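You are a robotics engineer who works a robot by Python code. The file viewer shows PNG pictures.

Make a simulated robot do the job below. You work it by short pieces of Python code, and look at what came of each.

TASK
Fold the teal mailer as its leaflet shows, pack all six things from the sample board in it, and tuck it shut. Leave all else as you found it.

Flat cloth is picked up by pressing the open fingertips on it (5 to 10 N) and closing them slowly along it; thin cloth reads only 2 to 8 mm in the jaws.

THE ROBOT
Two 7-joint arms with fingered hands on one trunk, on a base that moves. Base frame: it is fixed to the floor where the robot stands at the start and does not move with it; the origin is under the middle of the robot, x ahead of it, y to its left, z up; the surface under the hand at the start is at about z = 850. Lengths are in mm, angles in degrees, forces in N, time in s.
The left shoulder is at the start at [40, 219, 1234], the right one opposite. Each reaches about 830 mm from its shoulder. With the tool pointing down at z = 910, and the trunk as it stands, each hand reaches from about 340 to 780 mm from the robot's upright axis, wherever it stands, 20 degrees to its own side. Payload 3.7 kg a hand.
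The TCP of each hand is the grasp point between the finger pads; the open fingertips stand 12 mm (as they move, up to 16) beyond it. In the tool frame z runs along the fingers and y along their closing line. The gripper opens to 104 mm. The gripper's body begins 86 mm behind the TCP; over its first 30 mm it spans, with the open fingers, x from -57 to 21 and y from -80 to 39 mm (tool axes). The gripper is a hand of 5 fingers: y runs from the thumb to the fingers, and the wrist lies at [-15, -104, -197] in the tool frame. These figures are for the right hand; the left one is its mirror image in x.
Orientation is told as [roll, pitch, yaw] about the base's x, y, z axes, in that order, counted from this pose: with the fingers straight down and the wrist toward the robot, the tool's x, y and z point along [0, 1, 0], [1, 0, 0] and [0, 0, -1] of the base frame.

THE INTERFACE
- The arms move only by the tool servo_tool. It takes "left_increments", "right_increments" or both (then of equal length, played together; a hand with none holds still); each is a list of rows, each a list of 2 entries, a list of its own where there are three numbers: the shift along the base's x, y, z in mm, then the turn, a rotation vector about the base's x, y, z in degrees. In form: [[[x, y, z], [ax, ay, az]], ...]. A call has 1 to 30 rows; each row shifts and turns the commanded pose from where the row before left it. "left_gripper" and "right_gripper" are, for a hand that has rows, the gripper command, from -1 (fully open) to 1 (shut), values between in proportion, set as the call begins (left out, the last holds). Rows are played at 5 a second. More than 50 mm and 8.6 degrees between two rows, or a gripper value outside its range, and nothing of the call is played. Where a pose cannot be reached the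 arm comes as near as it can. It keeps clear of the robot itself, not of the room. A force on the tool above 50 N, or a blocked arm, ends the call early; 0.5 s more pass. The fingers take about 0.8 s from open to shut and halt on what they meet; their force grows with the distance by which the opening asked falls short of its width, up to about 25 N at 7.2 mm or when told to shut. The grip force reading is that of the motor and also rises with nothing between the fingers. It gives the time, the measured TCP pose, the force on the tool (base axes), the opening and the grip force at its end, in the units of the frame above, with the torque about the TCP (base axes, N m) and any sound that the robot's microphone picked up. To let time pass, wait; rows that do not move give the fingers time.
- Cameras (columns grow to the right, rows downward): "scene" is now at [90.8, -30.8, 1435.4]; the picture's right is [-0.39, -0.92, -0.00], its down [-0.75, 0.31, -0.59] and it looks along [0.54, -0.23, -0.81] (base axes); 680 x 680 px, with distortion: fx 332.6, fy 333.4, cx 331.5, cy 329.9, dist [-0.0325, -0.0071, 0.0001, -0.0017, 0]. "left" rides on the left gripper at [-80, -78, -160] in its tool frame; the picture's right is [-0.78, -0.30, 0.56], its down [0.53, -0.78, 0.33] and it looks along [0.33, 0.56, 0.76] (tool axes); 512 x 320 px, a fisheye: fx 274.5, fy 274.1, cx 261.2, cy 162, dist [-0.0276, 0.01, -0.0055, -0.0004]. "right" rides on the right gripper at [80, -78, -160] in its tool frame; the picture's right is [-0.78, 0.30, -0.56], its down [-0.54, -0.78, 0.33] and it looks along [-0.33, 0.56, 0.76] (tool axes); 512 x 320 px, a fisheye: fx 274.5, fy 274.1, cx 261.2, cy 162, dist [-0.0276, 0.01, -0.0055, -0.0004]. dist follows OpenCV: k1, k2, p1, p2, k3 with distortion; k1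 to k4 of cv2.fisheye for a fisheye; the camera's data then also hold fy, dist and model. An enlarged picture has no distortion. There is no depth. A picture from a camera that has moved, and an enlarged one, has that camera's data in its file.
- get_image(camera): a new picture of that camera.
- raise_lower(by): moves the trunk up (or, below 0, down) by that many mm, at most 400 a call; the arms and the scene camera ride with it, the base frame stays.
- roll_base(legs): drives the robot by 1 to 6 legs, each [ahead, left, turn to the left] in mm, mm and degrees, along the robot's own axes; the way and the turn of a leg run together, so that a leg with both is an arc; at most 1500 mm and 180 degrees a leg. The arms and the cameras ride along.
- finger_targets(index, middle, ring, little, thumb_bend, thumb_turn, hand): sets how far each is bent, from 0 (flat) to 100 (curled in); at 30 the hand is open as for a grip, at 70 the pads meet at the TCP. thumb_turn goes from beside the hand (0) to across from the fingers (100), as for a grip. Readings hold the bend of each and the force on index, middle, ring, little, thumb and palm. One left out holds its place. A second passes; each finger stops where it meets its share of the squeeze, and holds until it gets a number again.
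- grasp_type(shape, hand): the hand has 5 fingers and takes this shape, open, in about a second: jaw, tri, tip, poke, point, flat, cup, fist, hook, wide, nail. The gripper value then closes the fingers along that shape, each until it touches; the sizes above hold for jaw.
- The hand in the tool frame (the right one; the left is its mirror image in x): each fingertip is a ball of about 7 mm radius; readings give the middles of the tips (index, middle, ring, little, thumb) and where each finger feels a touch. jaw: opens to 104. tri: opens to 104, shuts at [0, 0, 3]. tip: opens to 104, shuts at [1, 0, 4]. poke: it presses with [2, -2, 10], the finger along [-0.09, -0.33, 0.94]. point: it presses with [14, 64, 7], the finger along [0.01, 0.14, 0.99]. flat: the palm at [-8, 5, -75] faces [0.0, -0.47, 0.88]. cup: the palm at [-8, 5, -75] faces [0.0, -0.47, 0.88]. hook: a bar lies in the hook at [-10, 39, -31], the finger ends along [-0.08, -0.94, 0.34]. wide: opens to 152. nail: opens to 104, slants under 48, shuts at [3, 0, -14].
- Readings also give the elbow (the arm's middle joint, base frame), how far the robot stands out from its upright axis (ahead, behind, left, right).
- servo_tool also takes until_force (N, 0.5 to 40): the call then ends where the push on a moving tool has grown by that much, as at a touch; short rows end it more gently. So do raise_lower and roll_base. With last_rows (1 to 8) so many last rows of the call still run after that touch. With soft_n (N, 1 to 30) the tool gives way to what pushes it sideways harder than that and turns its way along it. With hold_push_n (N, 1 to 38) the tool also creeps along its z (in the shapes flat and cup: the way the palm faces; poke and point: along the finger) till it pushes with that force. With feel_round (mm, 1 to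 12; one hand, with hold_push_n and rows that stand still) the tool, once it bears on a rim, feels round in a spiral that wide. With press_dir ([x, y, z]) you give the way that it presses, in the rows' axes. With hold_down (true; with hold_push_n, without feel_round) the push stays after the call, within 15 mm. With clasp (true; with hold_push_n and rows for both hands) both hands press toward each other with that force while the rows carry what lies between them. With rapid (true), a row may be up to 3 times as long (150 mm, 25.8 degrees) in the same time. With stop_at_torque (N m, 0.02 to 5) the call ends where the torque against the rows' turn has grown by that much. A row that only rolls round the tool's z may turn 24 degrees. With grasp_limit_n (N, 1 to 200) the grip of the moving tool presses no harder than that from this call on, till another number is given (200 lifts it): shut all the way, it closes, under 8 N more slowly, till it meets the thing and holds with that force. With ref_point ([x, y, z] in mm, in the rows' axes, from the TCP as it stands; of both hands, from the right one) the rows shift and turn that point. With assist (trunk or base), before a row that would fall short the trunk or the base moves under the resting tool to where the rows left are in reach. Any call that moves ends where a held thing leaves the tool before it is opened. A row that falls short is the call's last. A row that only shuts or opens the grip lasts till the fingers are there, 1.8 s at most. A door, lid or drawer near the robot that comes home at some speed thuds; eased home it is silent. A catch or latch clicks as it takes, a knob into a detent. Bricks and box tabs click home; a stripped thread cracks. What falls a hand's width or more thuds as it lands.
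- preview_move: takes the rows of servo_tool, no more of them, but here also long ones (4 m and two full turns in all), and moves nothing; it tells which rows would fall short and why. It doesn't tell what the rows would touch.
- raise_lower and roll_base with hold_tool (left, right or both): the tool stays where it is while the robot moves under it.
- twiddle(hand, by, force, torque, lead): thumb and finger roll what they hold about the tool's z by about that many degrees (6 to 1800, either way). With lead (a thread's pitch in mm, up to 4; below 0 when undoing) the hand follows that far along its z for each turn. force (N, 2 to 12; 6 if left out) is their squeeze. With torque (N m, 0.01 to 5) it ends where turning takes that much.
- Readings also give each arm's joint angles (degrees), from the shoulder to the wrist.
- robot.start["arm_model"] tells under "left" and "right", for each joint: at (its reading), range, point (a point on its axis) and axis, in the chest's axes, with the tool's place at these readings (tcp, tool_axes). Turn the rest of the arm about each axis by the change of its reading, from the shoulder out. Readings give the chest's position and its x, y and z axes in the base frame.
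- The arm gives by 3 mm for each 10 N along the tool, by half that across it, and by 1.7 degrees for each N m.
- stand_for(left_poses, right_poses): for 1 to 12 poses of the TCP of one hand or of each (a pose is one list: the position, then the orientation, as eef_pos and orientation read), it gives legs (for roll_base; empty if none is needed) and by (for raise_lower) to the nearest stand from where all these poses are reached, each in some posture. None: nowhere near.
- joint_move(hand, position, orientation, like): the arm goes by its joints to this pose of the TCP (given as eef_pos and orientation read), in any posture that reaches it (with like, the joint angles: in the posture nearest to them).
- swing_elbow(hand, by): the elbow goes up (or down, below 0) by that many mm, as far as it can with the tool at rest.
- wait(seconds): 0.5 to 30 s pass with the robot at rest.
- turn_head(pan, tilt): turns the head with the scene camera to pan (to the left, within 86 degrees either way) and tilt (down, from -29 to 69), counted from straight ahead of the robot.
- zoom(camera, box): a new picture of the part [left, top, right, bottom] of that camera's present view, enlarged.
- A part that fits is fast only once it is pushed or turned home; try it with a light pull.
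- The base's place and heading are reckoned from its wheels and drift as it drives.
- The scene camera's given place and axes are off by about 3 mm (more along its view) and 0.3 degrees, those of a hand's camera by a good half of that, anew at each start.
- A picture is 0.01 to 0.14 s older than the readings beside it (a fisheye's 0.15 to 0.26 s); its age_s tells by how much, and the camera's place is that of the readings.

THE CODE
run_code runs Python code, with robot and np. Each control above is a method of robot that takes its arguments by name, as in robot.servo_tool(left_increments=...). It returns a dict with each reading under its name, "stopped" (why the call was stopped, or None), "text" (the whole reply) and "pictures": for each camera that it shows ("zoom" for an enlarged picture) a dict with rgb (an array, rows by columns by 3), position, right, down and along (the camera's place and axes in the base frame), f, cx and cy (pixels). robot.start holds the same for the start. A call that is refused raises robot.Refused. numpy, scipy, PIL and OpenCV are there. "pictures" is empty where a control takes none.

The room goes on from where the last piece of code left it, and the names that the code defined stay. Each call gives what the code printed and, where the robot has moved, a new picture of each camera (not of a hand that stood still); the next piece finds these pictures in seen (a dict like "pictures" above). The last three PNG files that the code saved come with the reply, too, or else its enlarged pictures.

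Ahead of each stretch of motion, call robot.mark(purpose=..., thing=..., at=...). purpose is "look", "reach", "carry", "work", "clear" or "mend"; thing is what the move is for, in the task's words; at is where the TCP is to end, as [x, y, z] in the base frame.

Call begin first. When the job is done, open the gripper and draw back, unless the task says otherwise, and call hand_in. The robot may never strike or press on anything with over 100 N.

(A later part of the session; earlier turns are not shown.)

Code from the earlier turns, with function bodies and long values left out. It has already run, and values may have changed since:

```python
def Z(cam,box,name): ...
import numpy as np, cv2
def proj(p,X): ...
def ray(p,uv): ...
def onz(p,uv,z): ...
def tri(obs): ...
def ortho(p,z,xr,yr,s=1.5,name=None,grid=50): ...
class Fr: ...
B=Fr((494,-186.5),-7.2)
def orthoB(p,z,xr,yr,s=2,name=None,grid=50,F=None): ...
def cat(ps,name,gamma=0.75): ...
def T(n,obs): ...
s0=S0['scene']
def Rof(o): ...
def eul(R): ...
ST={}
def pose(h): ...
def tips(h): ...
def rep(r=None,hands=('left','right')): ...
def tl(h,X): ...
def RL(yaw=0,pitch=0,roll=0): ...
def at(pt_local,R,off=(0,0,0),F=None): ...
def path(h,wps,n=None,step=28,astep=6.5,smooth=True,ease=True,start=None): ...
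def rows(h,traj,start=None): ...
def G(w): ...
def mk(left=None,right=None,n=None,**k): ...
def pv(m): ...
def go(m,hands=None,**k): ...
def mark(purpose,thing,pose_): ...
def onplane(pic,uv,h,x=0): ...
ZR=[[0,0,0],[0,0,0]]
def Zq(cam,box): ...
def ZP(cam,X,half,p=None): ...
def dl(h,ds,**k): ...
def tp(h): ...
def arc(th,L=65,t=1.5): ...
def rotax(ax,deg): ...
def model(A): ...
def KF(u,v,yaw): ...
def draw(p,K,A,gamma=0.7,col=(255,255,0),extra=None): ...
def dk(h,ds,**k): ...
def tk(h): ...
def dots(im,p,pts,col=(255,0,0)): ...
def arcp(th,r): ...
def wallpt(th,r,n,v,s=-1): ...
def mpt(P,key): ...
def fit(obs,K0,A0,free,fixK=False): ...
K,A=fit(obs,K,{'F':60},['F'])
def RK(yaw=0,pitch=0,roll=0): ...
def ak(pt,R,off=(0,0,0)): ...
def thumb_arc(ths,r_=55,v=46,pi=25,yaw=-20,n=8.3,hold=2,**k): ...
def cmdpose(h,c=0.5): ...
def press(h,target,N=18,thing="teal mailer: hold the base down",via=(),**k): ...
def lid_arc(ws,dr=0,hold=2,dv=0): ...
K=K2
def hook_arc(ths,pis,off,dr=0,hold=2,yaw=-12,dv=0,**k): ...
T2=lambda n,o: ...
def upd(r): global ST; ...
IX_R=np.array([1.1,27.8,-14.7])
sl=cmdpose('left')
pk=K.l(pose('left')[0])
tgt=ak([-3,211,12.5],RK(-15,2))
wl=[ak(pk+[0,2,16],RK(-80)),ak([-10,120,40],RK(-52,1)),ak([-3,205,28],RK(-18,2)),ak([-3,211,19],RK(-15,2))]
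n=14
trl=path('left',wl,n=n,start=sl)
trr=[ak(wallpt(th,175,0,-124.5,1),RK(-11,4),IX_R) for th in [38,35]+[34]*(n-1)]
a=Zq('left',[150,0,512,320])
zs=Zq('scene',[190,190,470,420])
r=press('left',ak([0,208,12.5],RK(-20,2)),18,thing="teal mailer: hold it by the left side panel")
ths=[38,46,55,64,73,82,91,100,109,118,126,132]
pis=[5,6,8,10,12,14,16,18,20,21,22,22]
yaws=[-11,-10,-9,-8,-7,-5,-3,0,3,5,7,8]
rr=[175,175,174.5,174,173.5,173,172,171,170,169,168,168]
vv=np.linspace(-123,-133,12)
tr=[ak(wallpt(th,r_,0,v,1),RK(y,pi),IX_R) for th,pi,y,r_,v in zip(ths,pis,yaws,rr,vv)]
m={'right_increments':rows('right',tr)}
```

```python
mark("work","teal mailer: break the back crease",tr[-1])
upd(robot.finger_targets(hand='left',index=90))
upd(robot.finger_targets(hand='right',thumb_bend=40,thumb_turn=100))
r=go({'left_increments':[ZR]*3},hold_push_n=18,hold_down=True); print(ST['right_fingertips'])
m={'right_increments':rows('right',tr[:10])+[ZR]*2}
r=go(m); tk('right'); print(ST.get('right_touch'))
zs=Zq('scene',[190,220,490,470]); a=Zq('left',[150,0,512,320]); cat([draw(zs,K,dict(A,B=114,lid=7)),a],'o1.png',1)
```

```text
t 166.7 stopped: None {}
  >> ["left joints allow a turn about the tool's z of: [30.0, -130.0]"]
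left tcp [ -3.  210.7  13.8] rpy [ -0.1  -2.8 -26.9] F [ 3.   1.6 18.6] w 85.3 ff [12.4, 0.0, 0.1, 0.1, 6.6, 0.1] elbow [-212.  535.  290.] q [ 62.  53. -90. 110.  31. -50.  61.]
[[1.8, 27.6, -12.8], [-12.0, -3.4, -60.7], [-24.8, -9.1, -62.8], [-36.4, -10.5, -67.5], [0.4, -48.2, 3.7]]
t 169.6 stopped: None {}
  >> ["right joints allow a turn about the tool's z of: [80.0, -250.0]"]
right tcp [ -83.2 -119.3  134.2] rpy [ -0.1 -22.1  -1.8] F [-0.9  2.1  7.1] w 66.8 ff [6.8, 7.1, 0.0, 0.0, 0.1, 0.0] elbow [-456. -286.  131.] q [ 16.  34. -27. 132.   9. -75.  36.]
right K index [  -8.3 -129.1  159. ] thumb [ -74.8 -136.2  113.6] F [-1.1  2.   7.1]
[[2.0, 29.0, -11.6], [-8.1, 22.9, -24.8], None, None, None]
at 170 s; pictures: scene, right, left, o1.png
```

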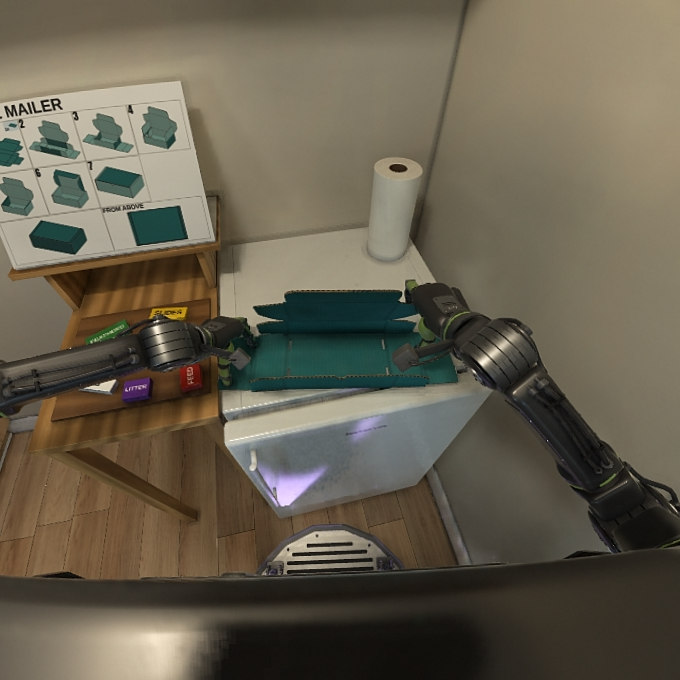

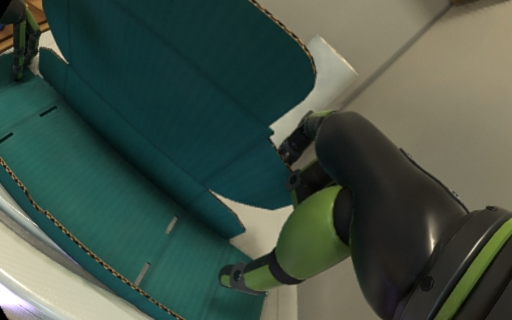

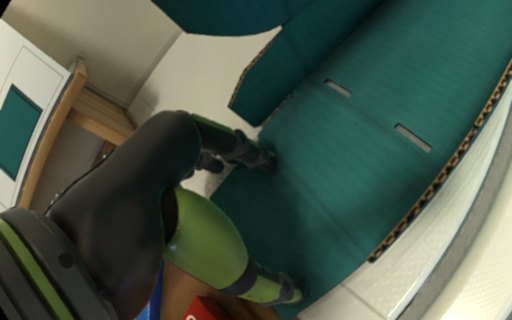

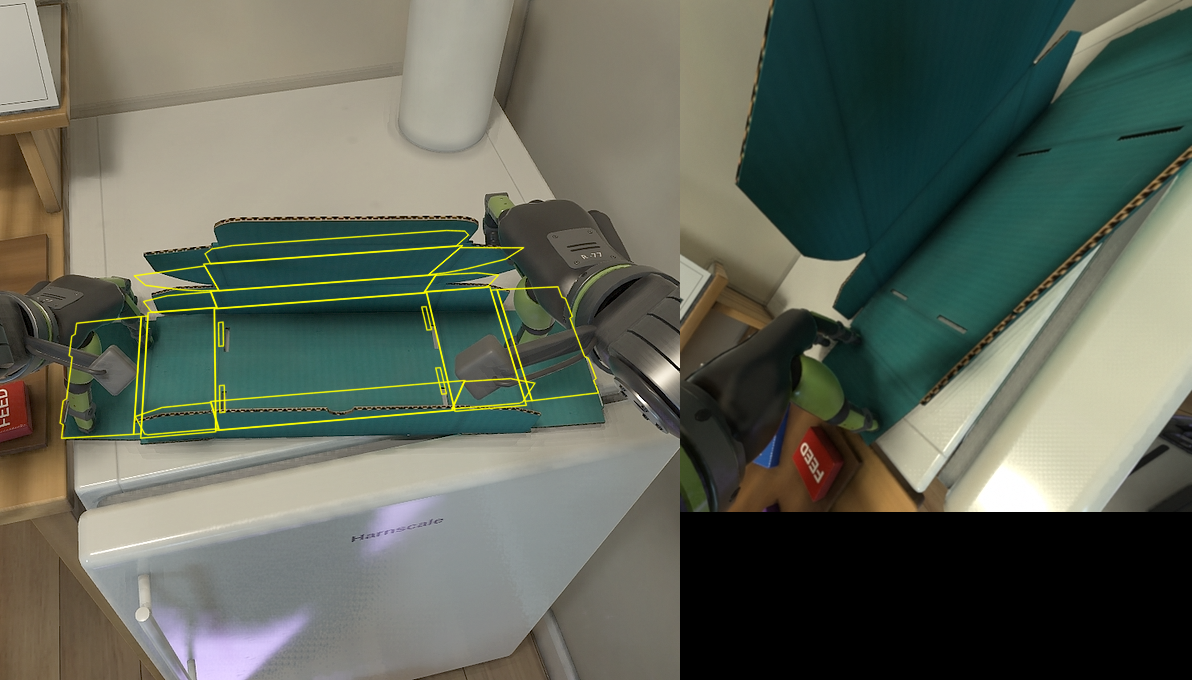

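```python
zs=Zq('scene',[215,270,475,420]); b=Zq('right',[0,0,330,320])
cat([zs,b],'o1.png',0.7); tk('left'); print(ST['left_finger forces'],ST['left_fingertips'],ST.get('left_touch'))
```

```text
left K index [ 33.4 175.8   8.7] thumb [-50.4 223.1   9.1] F [ 2.6 -0.6 16.4]
[10.5, 0.1, 0.0, 0.0, 7.1, 0.0] [[-15.2, 38.1, 7.1], [10.2, 61.3, 4.4], [27.8, 60.4, 0.1], [42.9, 57.1, -19.0], [-0.1, -56.8, 2.1]] [[-15.4, 42.4, 12.8], None, None, None, [-2.6, -63.8, 8.3]]
at 170 s; pictures: o1.png
```

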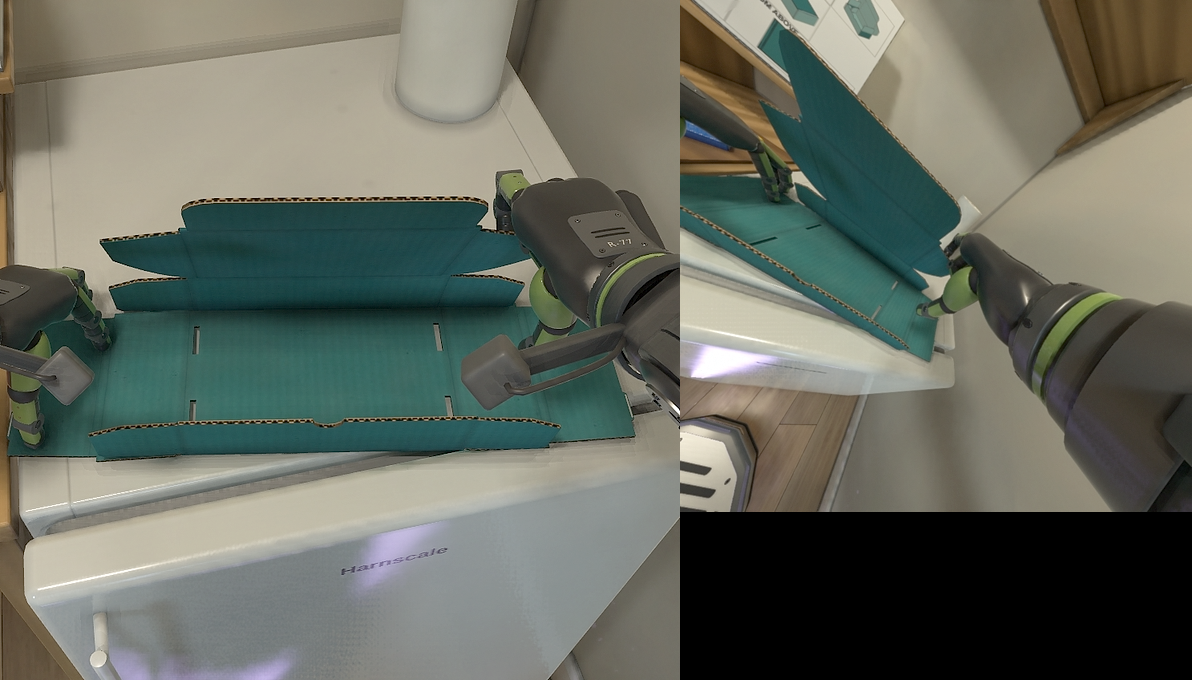

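```python
obs=[(zs,(193,326),('slot11',2)),(zs,(198,354),('slot11',0)),(zs,(440,323),('slot-11',2)),(zs,(437,351),('slot-11',0)),(zs,(190,401),('slot1-1',3)),(zs,(451,396),('slot-1-1',3)),(zs,(635,436),('Ri',1)),
(zs,(100,240),('DL',4)),(zs,(109,287),('BL',3)),(zs,(523,283),('BR',3)),(zs,(178,231),('lid',2)),(zs,(313,421),('notch',1)),(zs,(342,421),('notch',-1)),(b,(762-680,101),('DL',4)),(b,(927-680,287),('BR',3))]
K2,A2=fit(obs,K,dict(A,B=110,lid=7),['B','lid','F'])
cat([draw(zs,K2,A2),draw(b,K2,A2)],'o1.png',1)
print(np.round(K2.l(tips('right')),1), np.round(model(A2)['DR'],1))
```

```text
K [-49.5   6.7 -11.2] {'B': 104.7, 'lid': 10.2, 'F': 79.8} res [1.5 0.5 1.2 1.7 0.2 0.4 2.6 4.4 1.7 2.8 5.6 2.3 0.9 7.3 5.3]
[[  15.7 -125.1  159. ]
 [ -34.  -147.1  190. ]
 [ -36.2 -159.7  189. ]
 [ -37.3 -171.7  192.8]
 [ -50.1 -136.8  113.6]] [[  51.3  -97.    67.3]
 [  49.2 -112.    71.8]
 [  42.9 -129.    85.4]
 [  27.3 -153.   118.9]
 [   7.  -153.   162.5]
 [  -1.4  -97.   180.6]]
at 170 s; pictures: o1.png
```

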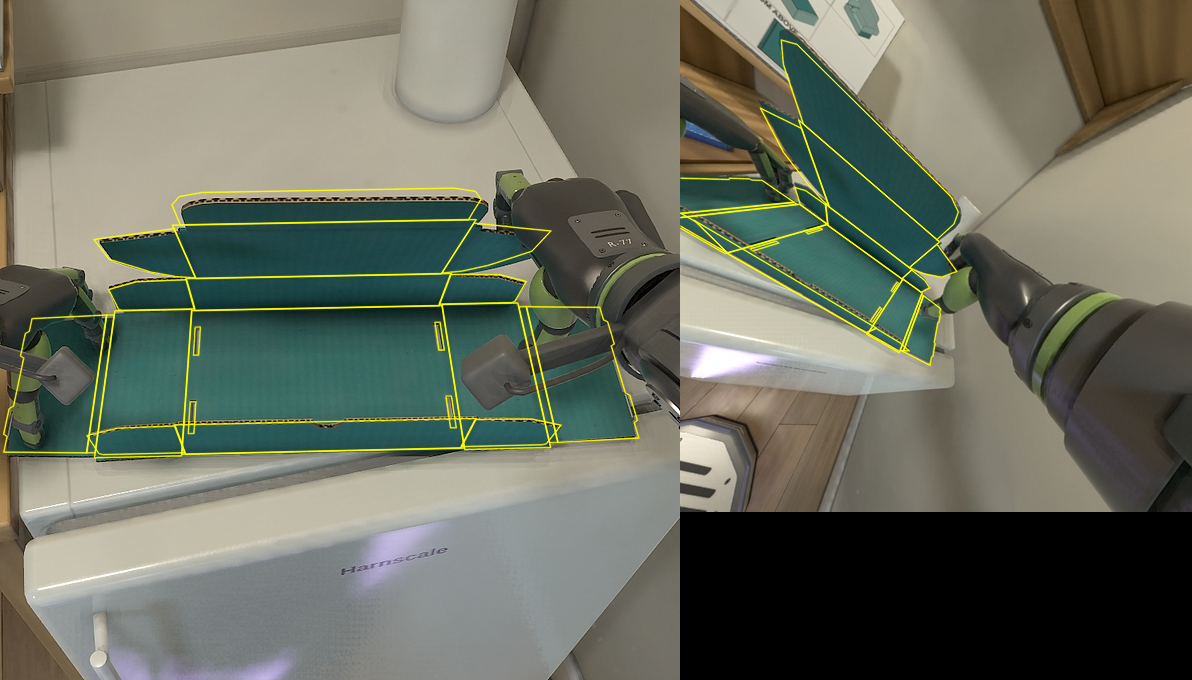

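```python
K,A=K2,A2
r=hook_arc([113,119,125],[20,18,16],IX_R,dr=0.5,yaw=8,dv=0)
if B.l(ST['right_elbow'])[1]>-300:
    r=hook_arc([130,135,139],[14,13,12],IX_R,dr=-2,yaw=7,dv=0)
zs=Zq('scene',[215,270,475,420]); b=Zq('right',[0,0,330,320]); cat([draw(zs,K,dict(A,B=134)),draw(b,K,dict(A,B=134))],'o1.png',1)
```

```text
from 110.1 167.0 [  11.2 -125.7  158.3]
t 171.8 stopped: None {}
  >> ["right joints allow a turn about the tool's z of: [70.0, -260.0]"]
right tcp [-121.1 -113.   107.8] rpy [  0.2 -15.3  -3.7] F [0.6 0.3 1.5] w 63.5 ff [1.0, 0.0, 0.1, 0.0, 0.1, 0.1] elbow [-474. -281.  128.] q [ 12.  34. -28. 136.   9. -82.  38.]
angle 126.1 r 158.1 v -127.3 radial 0.91 normal 1.29 [[5.7, 24.9, -5.8], None, None, None, None] [0.5, 28.7, -13.9]
from 126.1 158.1 [ -24.4 -127.3  129.3]
t 173.3 stopped: None {}
  >> ["right joints allow a turn about the tool's z of: [70.0, -280.0]"]
right tcp [-146.7 -107.8   85.1] rpy [  0.3 -12.   -3.8] F [0.4 0.5 1.8] w 62.8 ff [1.5, 0.1, 0.0, 0.0, 0.0, 0.0] elbow [-489. -286.  128.] q [  9.  36. -30. 138.   7. -82.  40.]
angle 138.7 r 157.2 v -127.1 radial 0.93 normal 1.58 [[5.5, 25.2, -6.0], None, None, None, None] [0.5, 28.7, -13.9]
at 173 s; pictures: scene, right, o1.png
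```

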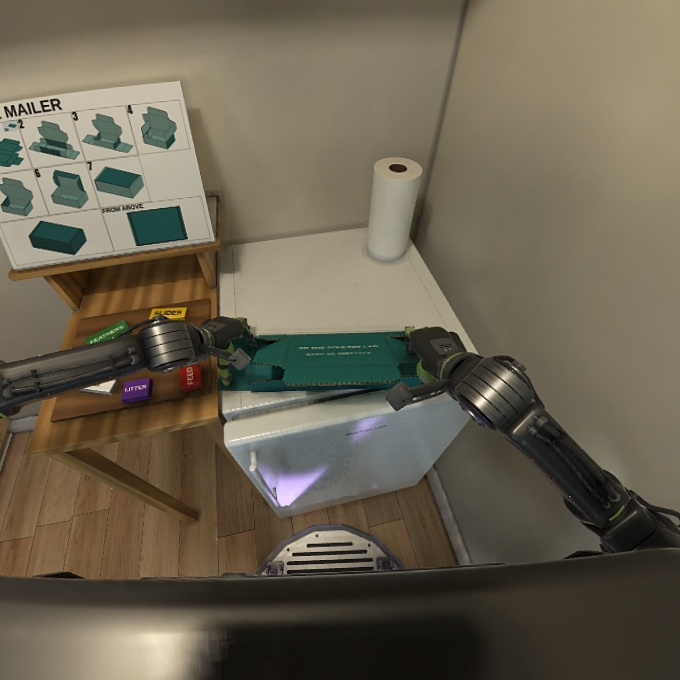

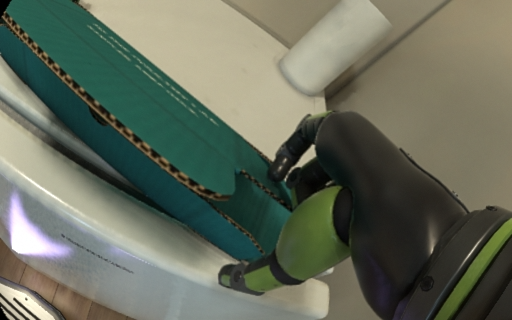

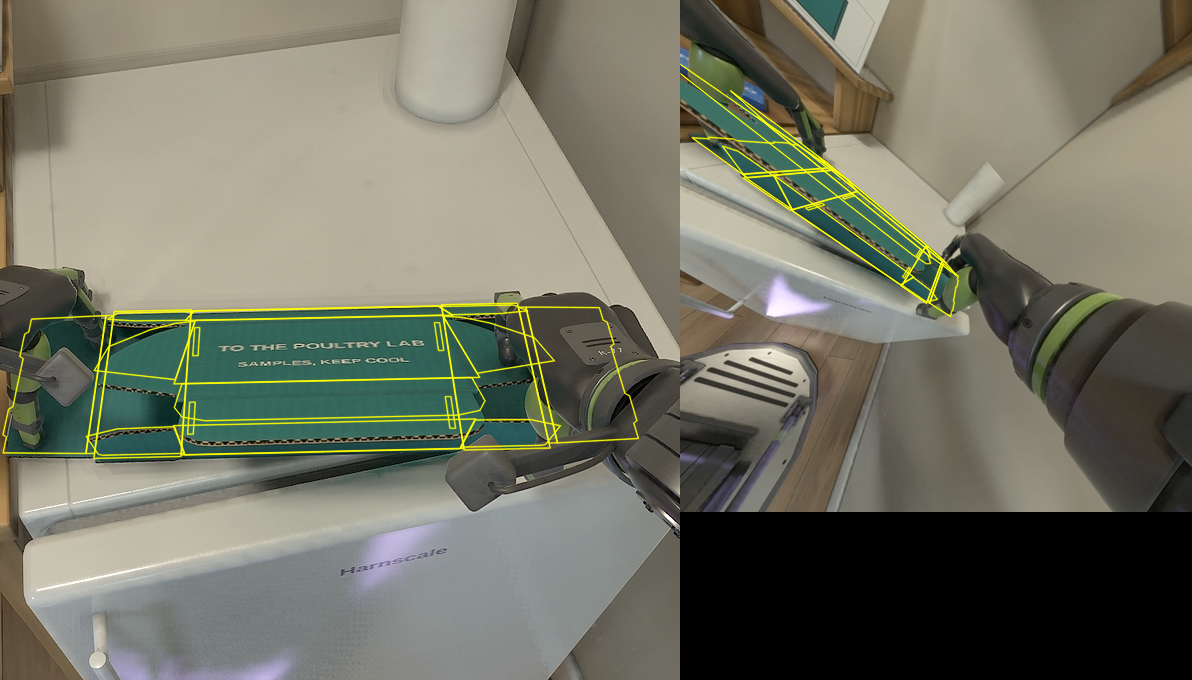

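```python
r=hook_arc([140.5,142],[12,12],IX_R,dr=0,yaw=7,dv=0,hold=3)
zs=Zq('scene',[215,300,475,420]); cat([zs],'o1.png',0.7)
```

```text
from 138.7 157.2 [ -49.3 -127.1  105.3]
t 174.8 stopped: None {}
  >> ["right joints allow a turn about the tool's z of: [70.0, -280.0]"]
right tcp [-152.4 -106.    77.8] rpy [ -0.3 -11.8  -4.2] F [0.6 0.5 1. ] w 64.5 ff [1.5, 0.0, 0.0, 0.1, 0.0, 0.0] elbow [-498. -283.  126.] q [  7.  36. -31. 138.   5. -82.  41.]
angle 142.1 r 156.9 v -126.5 radial 0.19 normal 1.12 [[6.0, 25.3, -6.2], None, None, None, None] [0.5, 28.7, -13.9]
at 175 s; pictures: scene, right, o1.png
```

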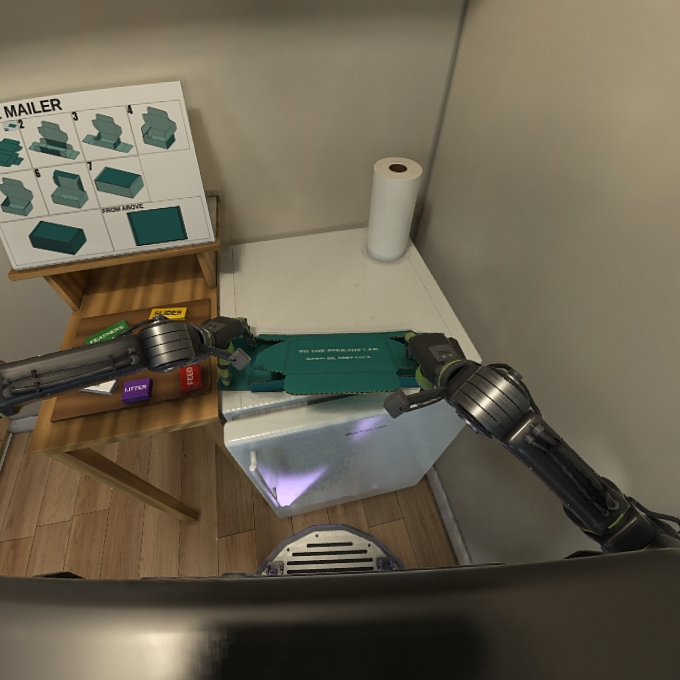

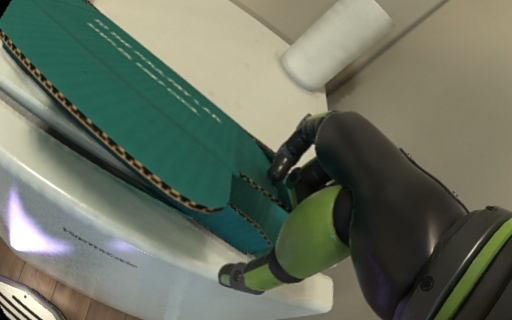

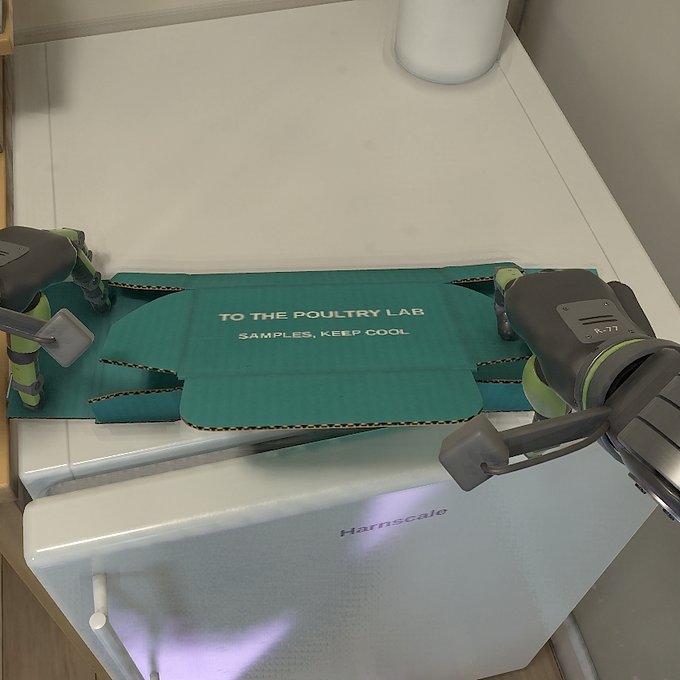

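```python
obs=[(zs,(177,376),('lid',2)),(zs,(476,373),('lid',1)),(zs,(100,361),('DL',4)),(zs,(193,290),('lid',3)),(zs,(107,283),('BL',3)),(zs,(445,282),('lid',0)),(zs,(205,429),('tuck',4))]
K2,A2=fit(obs,K,dict(A,B=135,lid=10),['B','lid'],True)
```

```text
K [-49.5   6.7 -11.2] {'B': 139.2, 'lid': 12.6} res [1.8 1.2 2.9 2.2 1.5 2.4 1.5]
at 175 s; pictures: none, as the robot has not moved
```

```python
seq=[(139,160,-127,12,7),(131,168,-127,11,6),(121,174,-127,10,5),(110,176,-127,9,4),(99,177,-127,8,3),(90,177,-128,7,3),(82,177,-132,6,4),(77,177,-150,5,8),(75,176,-178,4,13),(75,174,-196,3,17)]
tr=[ak(wallpt(th,r_,0,v,1),RK(y,pi),IX_R) for th,r_,v,pi,y in seq]
m={'right_increments':rows('right',tr)}; pv(m)
mark("clear","teal mailer: let the back wall rise",tr[-1])
r=go(m); tk('right')
zs=Zq('scene',[215,200,475,420]); b=Zq('right',[0,0,330,320]); A.update(B=82,lid=3); cat([draw(zs,K,A),draw(b,K,A)],'o1.png',1)
```

```text
10 rows: every row is in reach
right fingertips at the last pose, as now bent (base frame): [[491.0, -397.0, 1017.0], [457.0, -409.0, 1063.0], [451.0, -421.0, 1065.0], [450.0, -432.0, 1068.0], [415.0, -396.0, 997.0]]
t 177.3 stopped: None {}
  >> ["right joints allow a turn about the tool's z of: [70.0, -120.0]"]
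right tcp [  -1.5 -211.6  151.2] rpy [ 0.3 -3.   5.6] F [-0.1 -0.3 -0.3] w 61.9 ff [0.0, 0.0, 0.1, 0.0, 0.0, 0.0] elbow [-356. -298.  188.] q [ 40.  32. -20. 100.  40. -85.   9.]
right K index [ 114.  -195.2  166.1] thumb [  44.  -218.7  146. ] F [-0.  -0.3 -0.3]
at 177 s; pictures: scene, right, o1.png
```

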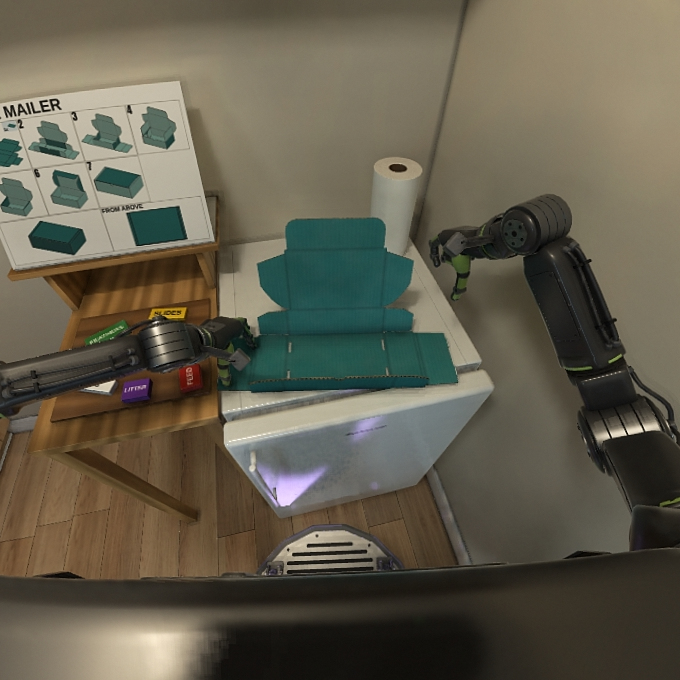

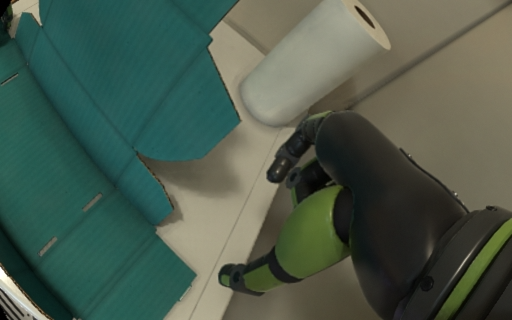

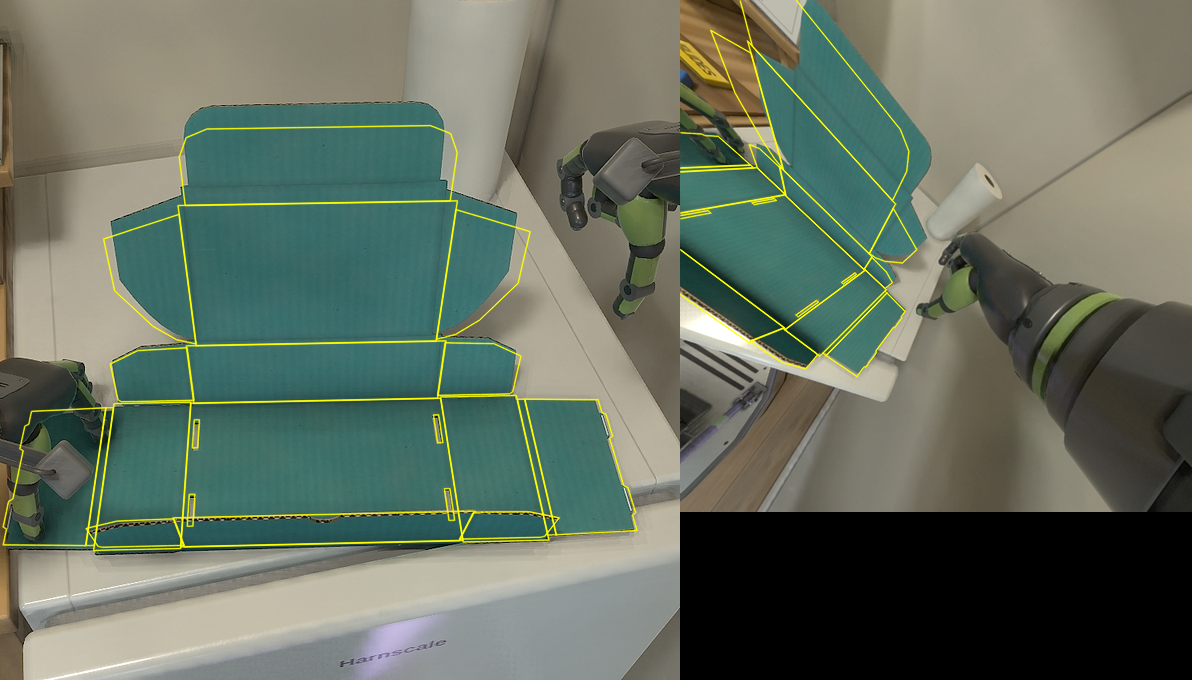

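```python
obs=[(zs,(181,186),('lid',2)),(zs,(446,181),('lid',1)),(zs,(111,221),('DL',4)),(zs,(517,212),('DR',4)),(zs,(111,360),('BL',3)),(zs,(519,351),('BR',3)),(zs,(436,336),('lid',0)),(zs,(194,419),('slot11',2)),(zs,(439,415),('slot-11',2)),(zs,(635,532),('Ri',1)),(zs,(310,518),('notch',1)),(zs,(337,517),('notch',-1))]
K,A=fit(obs,K,A,['B','lid','F'])
cat([draw(zs,K,A),draw(b,K,A)],'o1.png',1)
```

```text
K [-50.5   7.2 -11.2] {'B': 74.5, 'lid': 0.2, 'F': 78.5} res [1.7 2.7 2.2 3.  0.6 0.8 1.8 1.4 0.9 1.3 1.4 1.5]
at 177 s; pictures: o1.png
```

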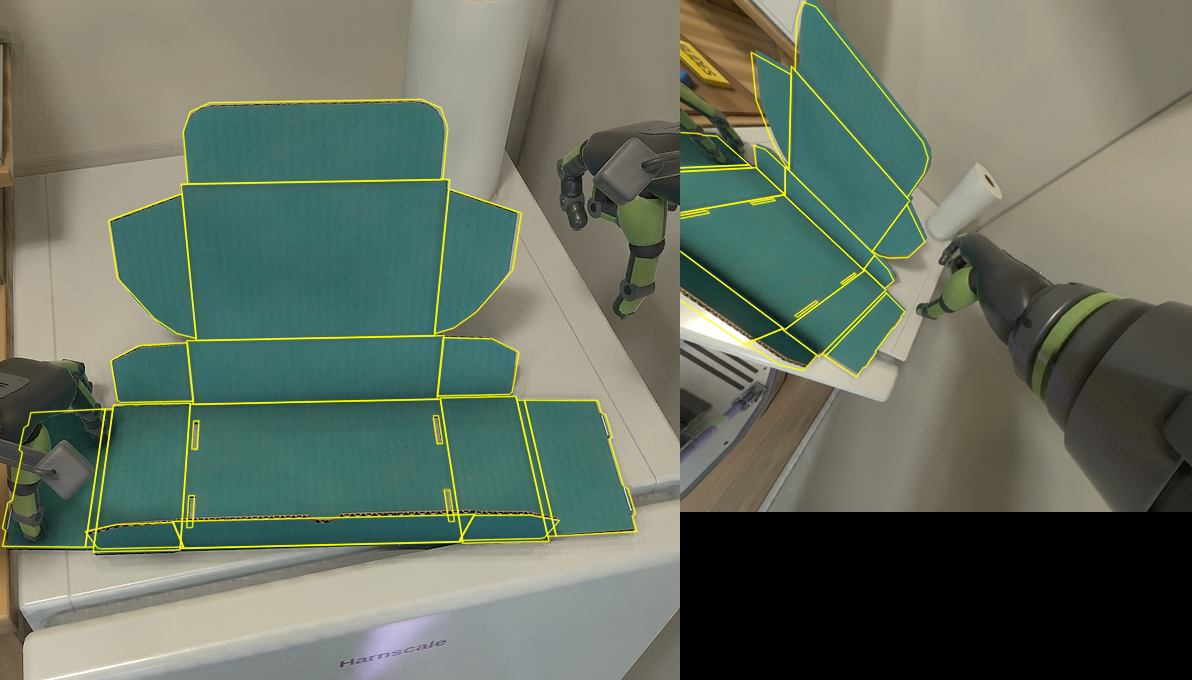

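```python
g=Zq('scene',[410,455,500,575]); e=Zq('right',[380,0,512,132]); cat([g,e],'o1.png',0.6)
def planray(p,uv):
    o,d=ray(p,uv); return B.l(o)[:2],(d@B.R)[:2]
pr2=robot.get_image(camera='right')['pictures']['right']; ps2=robot.get_image(camera='scene')['pictures']['scene']
print(ST['stands out'],ST['robot x, y, heading'],ST['right_elbow'])
```

```text
[627.0, 287.0, 526.0, 458.0] [-2.2, 0.3, -17.7] [103.3, -437.2, 1038.1]
at 177 s; pictures: o1.png
```

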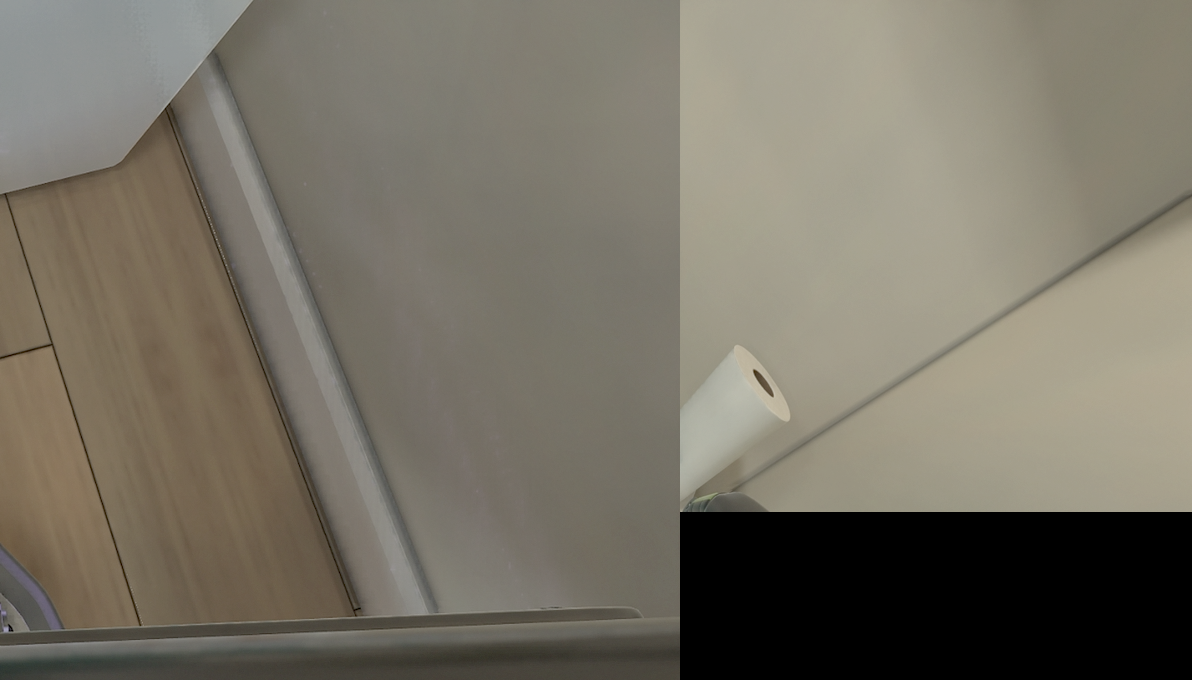

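```python
print(B.l(onz(g,(172,110),0)),B.l(onz(g,(362,612),0)))
for z in (60,80,100): print(z,B.l(onz(g,(217,55),z)),B.l(onz(g,(437,610),z)))
def inter(a,b):
    t=np.linalg.solve(np.c_[a[1],-b[1]],b[0]-a[0]); return a[0]+a[1]*t[0]
print(inter(planray(e,(320,314)),planray(s0,(420,128))), inter(planray(e,(500,202)),planray(s0,(443,0))))
```

```text
[-147.67509989 -358.79166437 -850.        ] [-467.49277848 -358.54885486 -850.        ]
60 [-129.96599483 -387.66812233 -790.        ] [-474.91603208 -386.00908966 -790.        ]
80 [-134.16280274 -380.57097475 -770.        ] [-474.11247705 -378.93599127 -770.        ]
100 [-138.35961065 -373.47382718 -750.        ] [-473.30892203 -371.86289287 -750.        ]
[ 390.14544673 -356.0795048 ] [ 440.82007107 -383.36665777]
at 177 s; pictures: none, as the robot has not moved
```

```python
sl=cmdpose('left'); p,R=pose('left'); pk=K.l(p); print(pk,ST['left_bend'])
tgt=ak([-14,58,12.5],RK(-60,1.8))
mark("reach","teal mailer: hold the base down",tgt)
tr=[ak(pk+[0,0,10],R),ak(pk+[0,-6,22],R),ak(pk+[-2,-22,30],RK(-22,2))]
r=go({'left_increments':rows('left',tr,start=sl)},left_gripper=-1)
r=robot.roll_base(legs=[[-14,79,0]],hold_tool='both'); rep(r); print(r['robot x, y, heading'],r['stands out'])
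upd(robot.turn_head(pan=-10,tilt=52))
zs=Zq('scene',[205,200,465,420]); cat([draw(zs,K,A)],'o1.png',1)
```

```text
[  6.8164121  205.59909446  14.        ] [43.0, 29.0, 30.0, 30.0, 37.0, 98.0]
t 178.4 stopped: None {}
  >> ["left joints allow a turn about the tool's z of: [200.0, -130.0]"]
left tcp [-13.8 187.2  43. ] rpy [  0.5  -1.2 -32.9] F [ 0.6  0.5 -0.2] w 100.4 ff [0.0, 0.1, 0.0, 0.0, 0.0, 0.1] elbow [-201.  527.  297.] q [ 66.  52. -89. 113.  38. -53.  54.]
t 181.3 stopped: None {}
left tcp [-16.1 186.5  41.7] rpy [  0.4  -1.2 -33. ] F [ 0.1 -0.8  0.6] w 98.6 ff [0.0, 0.0, 0.1, 0.0, 0.1, 0.0] elbow [-163.  540.  282.] q [ 67.  38. -89. 108.  36. -60.  59.]
right tcp [  -4.1 -213.5  153.6] rpy [ 0.2 -3.   5.4] F [ 0.1 -0.4 -0.1] w 61.8 ff [0.0, 0.0, 0.0, 0.0, 0.0, 0.0] elbow [-374. -243.  207.] q [ 40.  38. -15.  92.  48. -81.  -1.]
[9.3, 79.1, -17.7] [641.0, 286.0, 460.0, 485.0]
at 182 s; pictures: scene, left, o1.png
```

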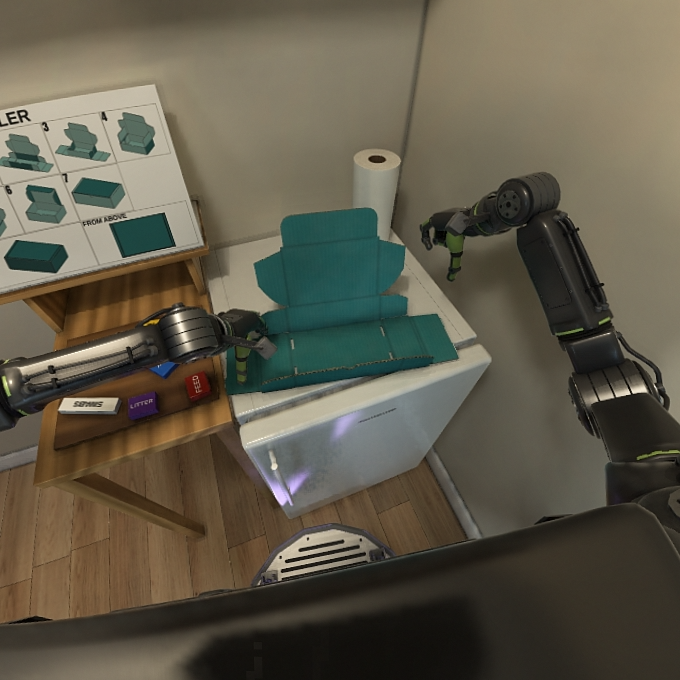

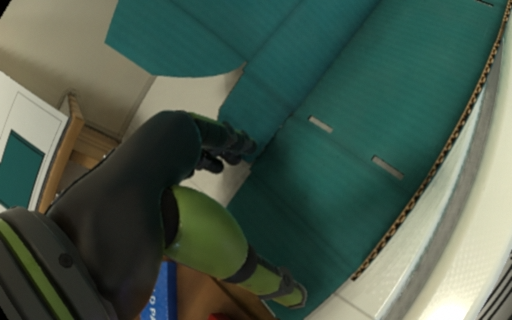

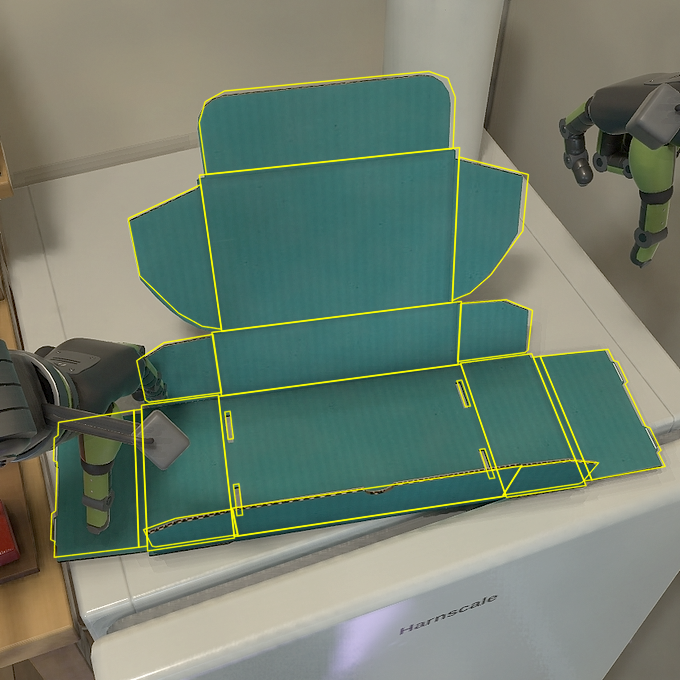

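```python
r=press('left',tgt,16,via=[ak([-10,130,38],RK(-45,2))])
print(np.round(K.l(tips('left')),1),ST['left_finger forces'])
def carry_frame(h,K0,K1,n,p=None):
    "rows that take the hand along while the mailer goes from K0 to K1"
    p,R=p or pose(h); pk=K0.l(p); Rk=K0.R.T@R; tr=[]
    for i in range(1,n+1):
        t=i/n; t=t-0.32*np.sin(2*np.pi*t)/(2*np.pi)
        F=Fr(K0.o+(K1.o-K0.o)*t,K0.yaw+(K1.yaw-K0.yaw)*t); tr.append((F.w(pk),F.R@Rk))
    return tr
K1=KF(-36,7,-28)
tr=carry_frame('left',K,K1,9); m={'left_increments':rows('left',tr)}; pv(m)
mark("work","teal mailer: turn it so the right end overhangs",tr[-1])
r=go(m,hold_push_n=14,hold_down=True); K=K1; tk('left')
zs=Zq('scene',[205,200,465,420]); cat([draw(zs,K,A),zs],'o1.png',0.9)
```

```text
t 185.4 stopped: None {}
  >> ["left joints allow a turn about the tool's z of: [100.0, -160.0]"]
left tcp [-52.2  67.2  19.9] rpy [ -0.1  -1.9 -71. ] F [-0.3 -0.8  0.4] w 98.6 ff [0.0, 0.1, 0.1, 0.1, 0.0, 0.0] elbow [-138.  457.  289.] q [ 71.  22. -96.  90.  61. -39.  17.]
t 187.1 stopped: stopped in row 6 (left hand): the force on the tool changed by as much as was asked; the commanded pose now lies on the row's line, as far along as the tool got {}
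  >> ["left joints allow a turn about the tool's z of: [100.0, -160.0]", "stopped in row 6 (left hand): the force on the tool changed by as much as was asked; the commanded pose now lies on the row's line, as far along as the tool got"]
left tcp [-52.3  66.8  13.8] rpy [ -0.1  -1.7 -71. ] F [ 0.2 -0.1  0.4] w 97.8 ff [0.0, 0.0, 0.0, 0.0, 0.5, 0.1] elbow [-137.  456.  287.] q [ 70.  22. -97.  90.  61. -39.  17.]
t 188.9 stopped: None {}
  >> ["left joints allow a turn about the tool's z of: [90.0, -150.0]"]
left tcp [-51.1  65.2  12.1] rpy [  0.1  -3.2 -71. ] F [-1.4  2.3 16. ] w 97.3 ff [0.0, 11.6, 0.0, 0.1, 5.4, 0.1] elbow [-139.  456.  280.] q [ 70.  22. -96.  89.  59. -37.  17.]
left K index [12.4  3.1 12.8] thumb [-43.8 111.2   9.4] F [-1.8  2.  16. ]
[[ 12.4   3.1  12.8]
 [ 25.7  13.3  11.2]
 [ 42.6  18.6  15.4]
 [ 53.4  29.9  34.3]
 [-43.8 111.2   9.4]] [0.0, 11.6, 0.0, 0.1, 5.4, 0.1]
9 rows: every row is in reach
left fingertips at the last pose, as now bent (base frame): [[470.0, -177.0, 850.0], [487.0, -178.0, 849.0], [504.0, -181.0, 853.0], [519.0, -179.0, 872.0], [487.0, -56.0, 850.0]]
t 191.8 stopped: None {}
  >> ["left joints allow a turn about the tool's z of: [50.0, -10.0]"]
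left tcp [-22.   63.6  10.3] rpy [  0.2  -3.1 -87.9] F [-2.9  2.3 14.5] w 99.8 ff [0.0, 11.3, 0.0, 0.1, 3.0, 0.1] elbow [-137.  436.  277.] q [ 70.  18. -92.  73.  93. -40. -31.]
left K index [ 9.8  2.8 10.8] thumb [-46.1 112.7   8.1] F [-3.6  0.6 14.5]
at 192 s; pictures: scene, left, o1.png
```

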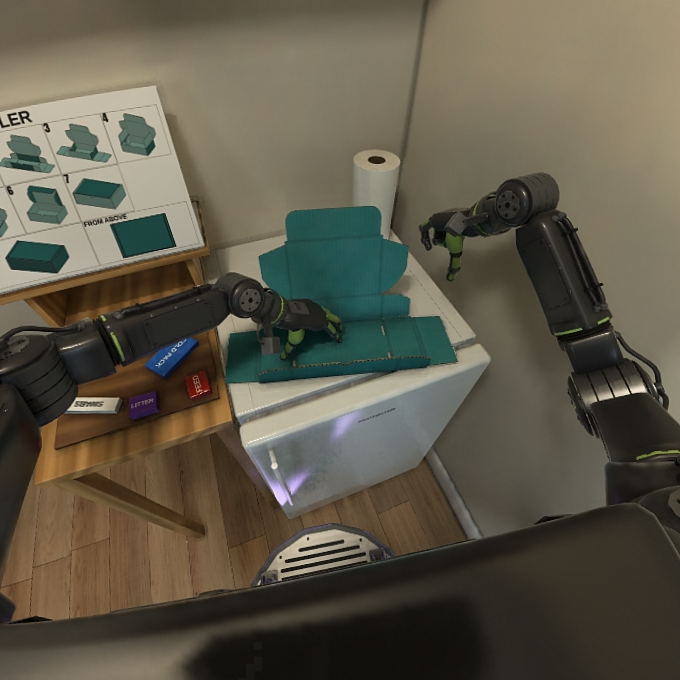

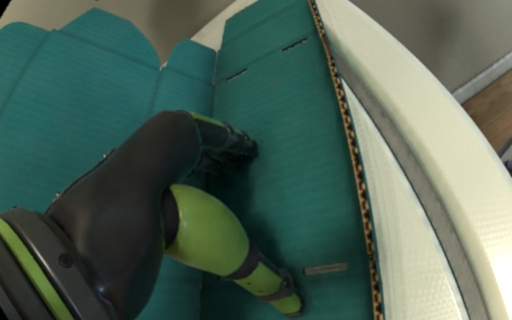

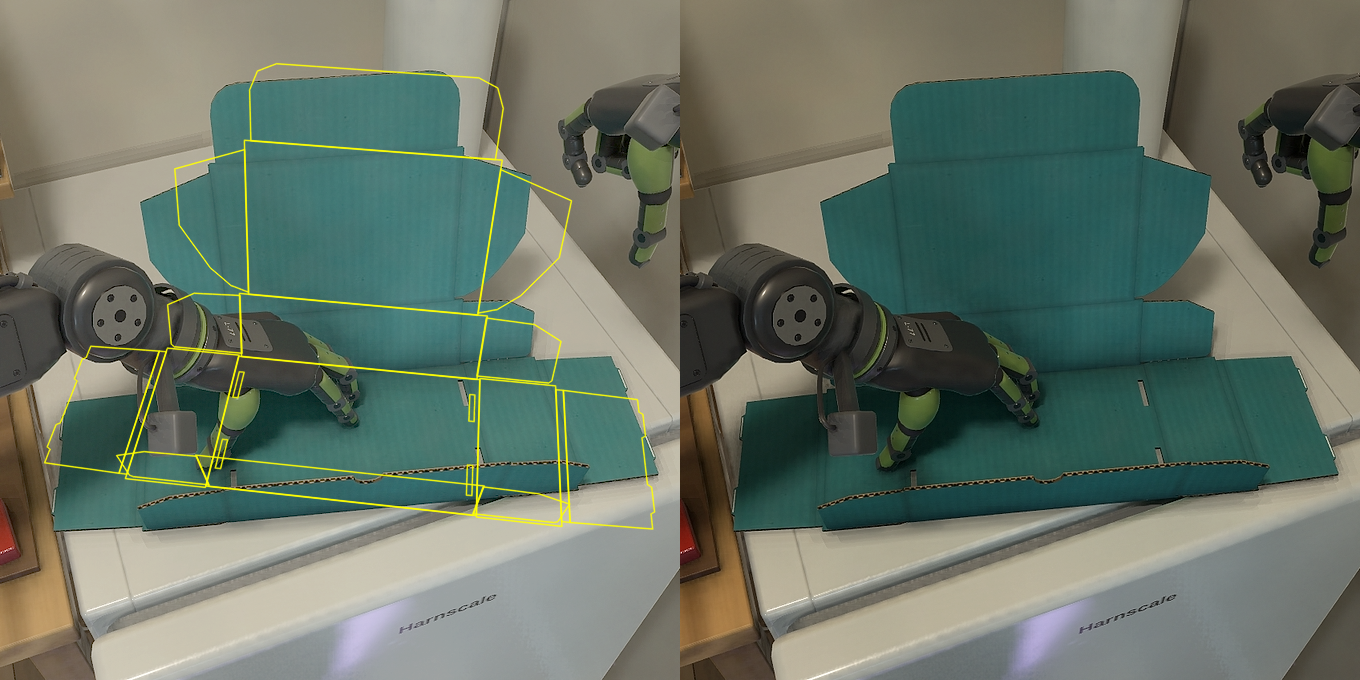

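```python
obs=[(zs,(208,164),('lid',2)),(zs,(463,147),('lid',1)),(zs,(141,202),('DL',4)),(zs,(531,175),('DR',4)),(zs,(534,310),('BR',3)),(zs,(455,298),('lid',0)),(zs,(463,380),('slot-11',2)),(zs,(657,476),('Ri',1)),(zs,(612,356),('Ri',10)),(zs,(53,529),('Li',1)),(zs,(67,402),('Li',10)),(zs,(353,477),('notch',1)),(zs,(383,474),('notch',-1))]
K,A=fit(obs,KF(-40,7,-14),A,['B','lid','F']); tk('left')
robot.mark(purpose="reach", thing="teal mailer: right back ear", at=[float(x) for x in K.w([40,-190,25])])
r=robot.finger_targets(hand='right',index=30,middle=30,ring=30,little=30,thumb_bend=55,thumb_turn=0); upd(r); print(ST['right_fingertips'],ST['right_bend'])
zs=Zq('scene',[400,185,510,295]); b=Zq('right',[100,0,420,320]); cat([b,zs],'o1.png',0.6)
```

```text
K [-44.    6.5 -14.8] {'B': 66.2, 'lid': 10.4, 'F': 80.7} res [1.1 1.9 2.4 1.8 0.7 1.6 0.4 3.3 1.  2.8 2.7 0.1 0.2]
left K index [17.8  3.1 10.8] thumb [-11.6 122.8   8.1] F [-3.4  1.4 14.5]
[[4.6, 29.0, 1.6], [-10.3, 17.4, -16.2], [-27.0, 15.0, -18.5], [-38.0, 11.8, -28.7], [47.6, -28.2, -5.6]] [54.0, 73.0, 72.0, 74.0, 56.0, 68.0]
at 195 s; pictures: scene, right, left, o1.png
```

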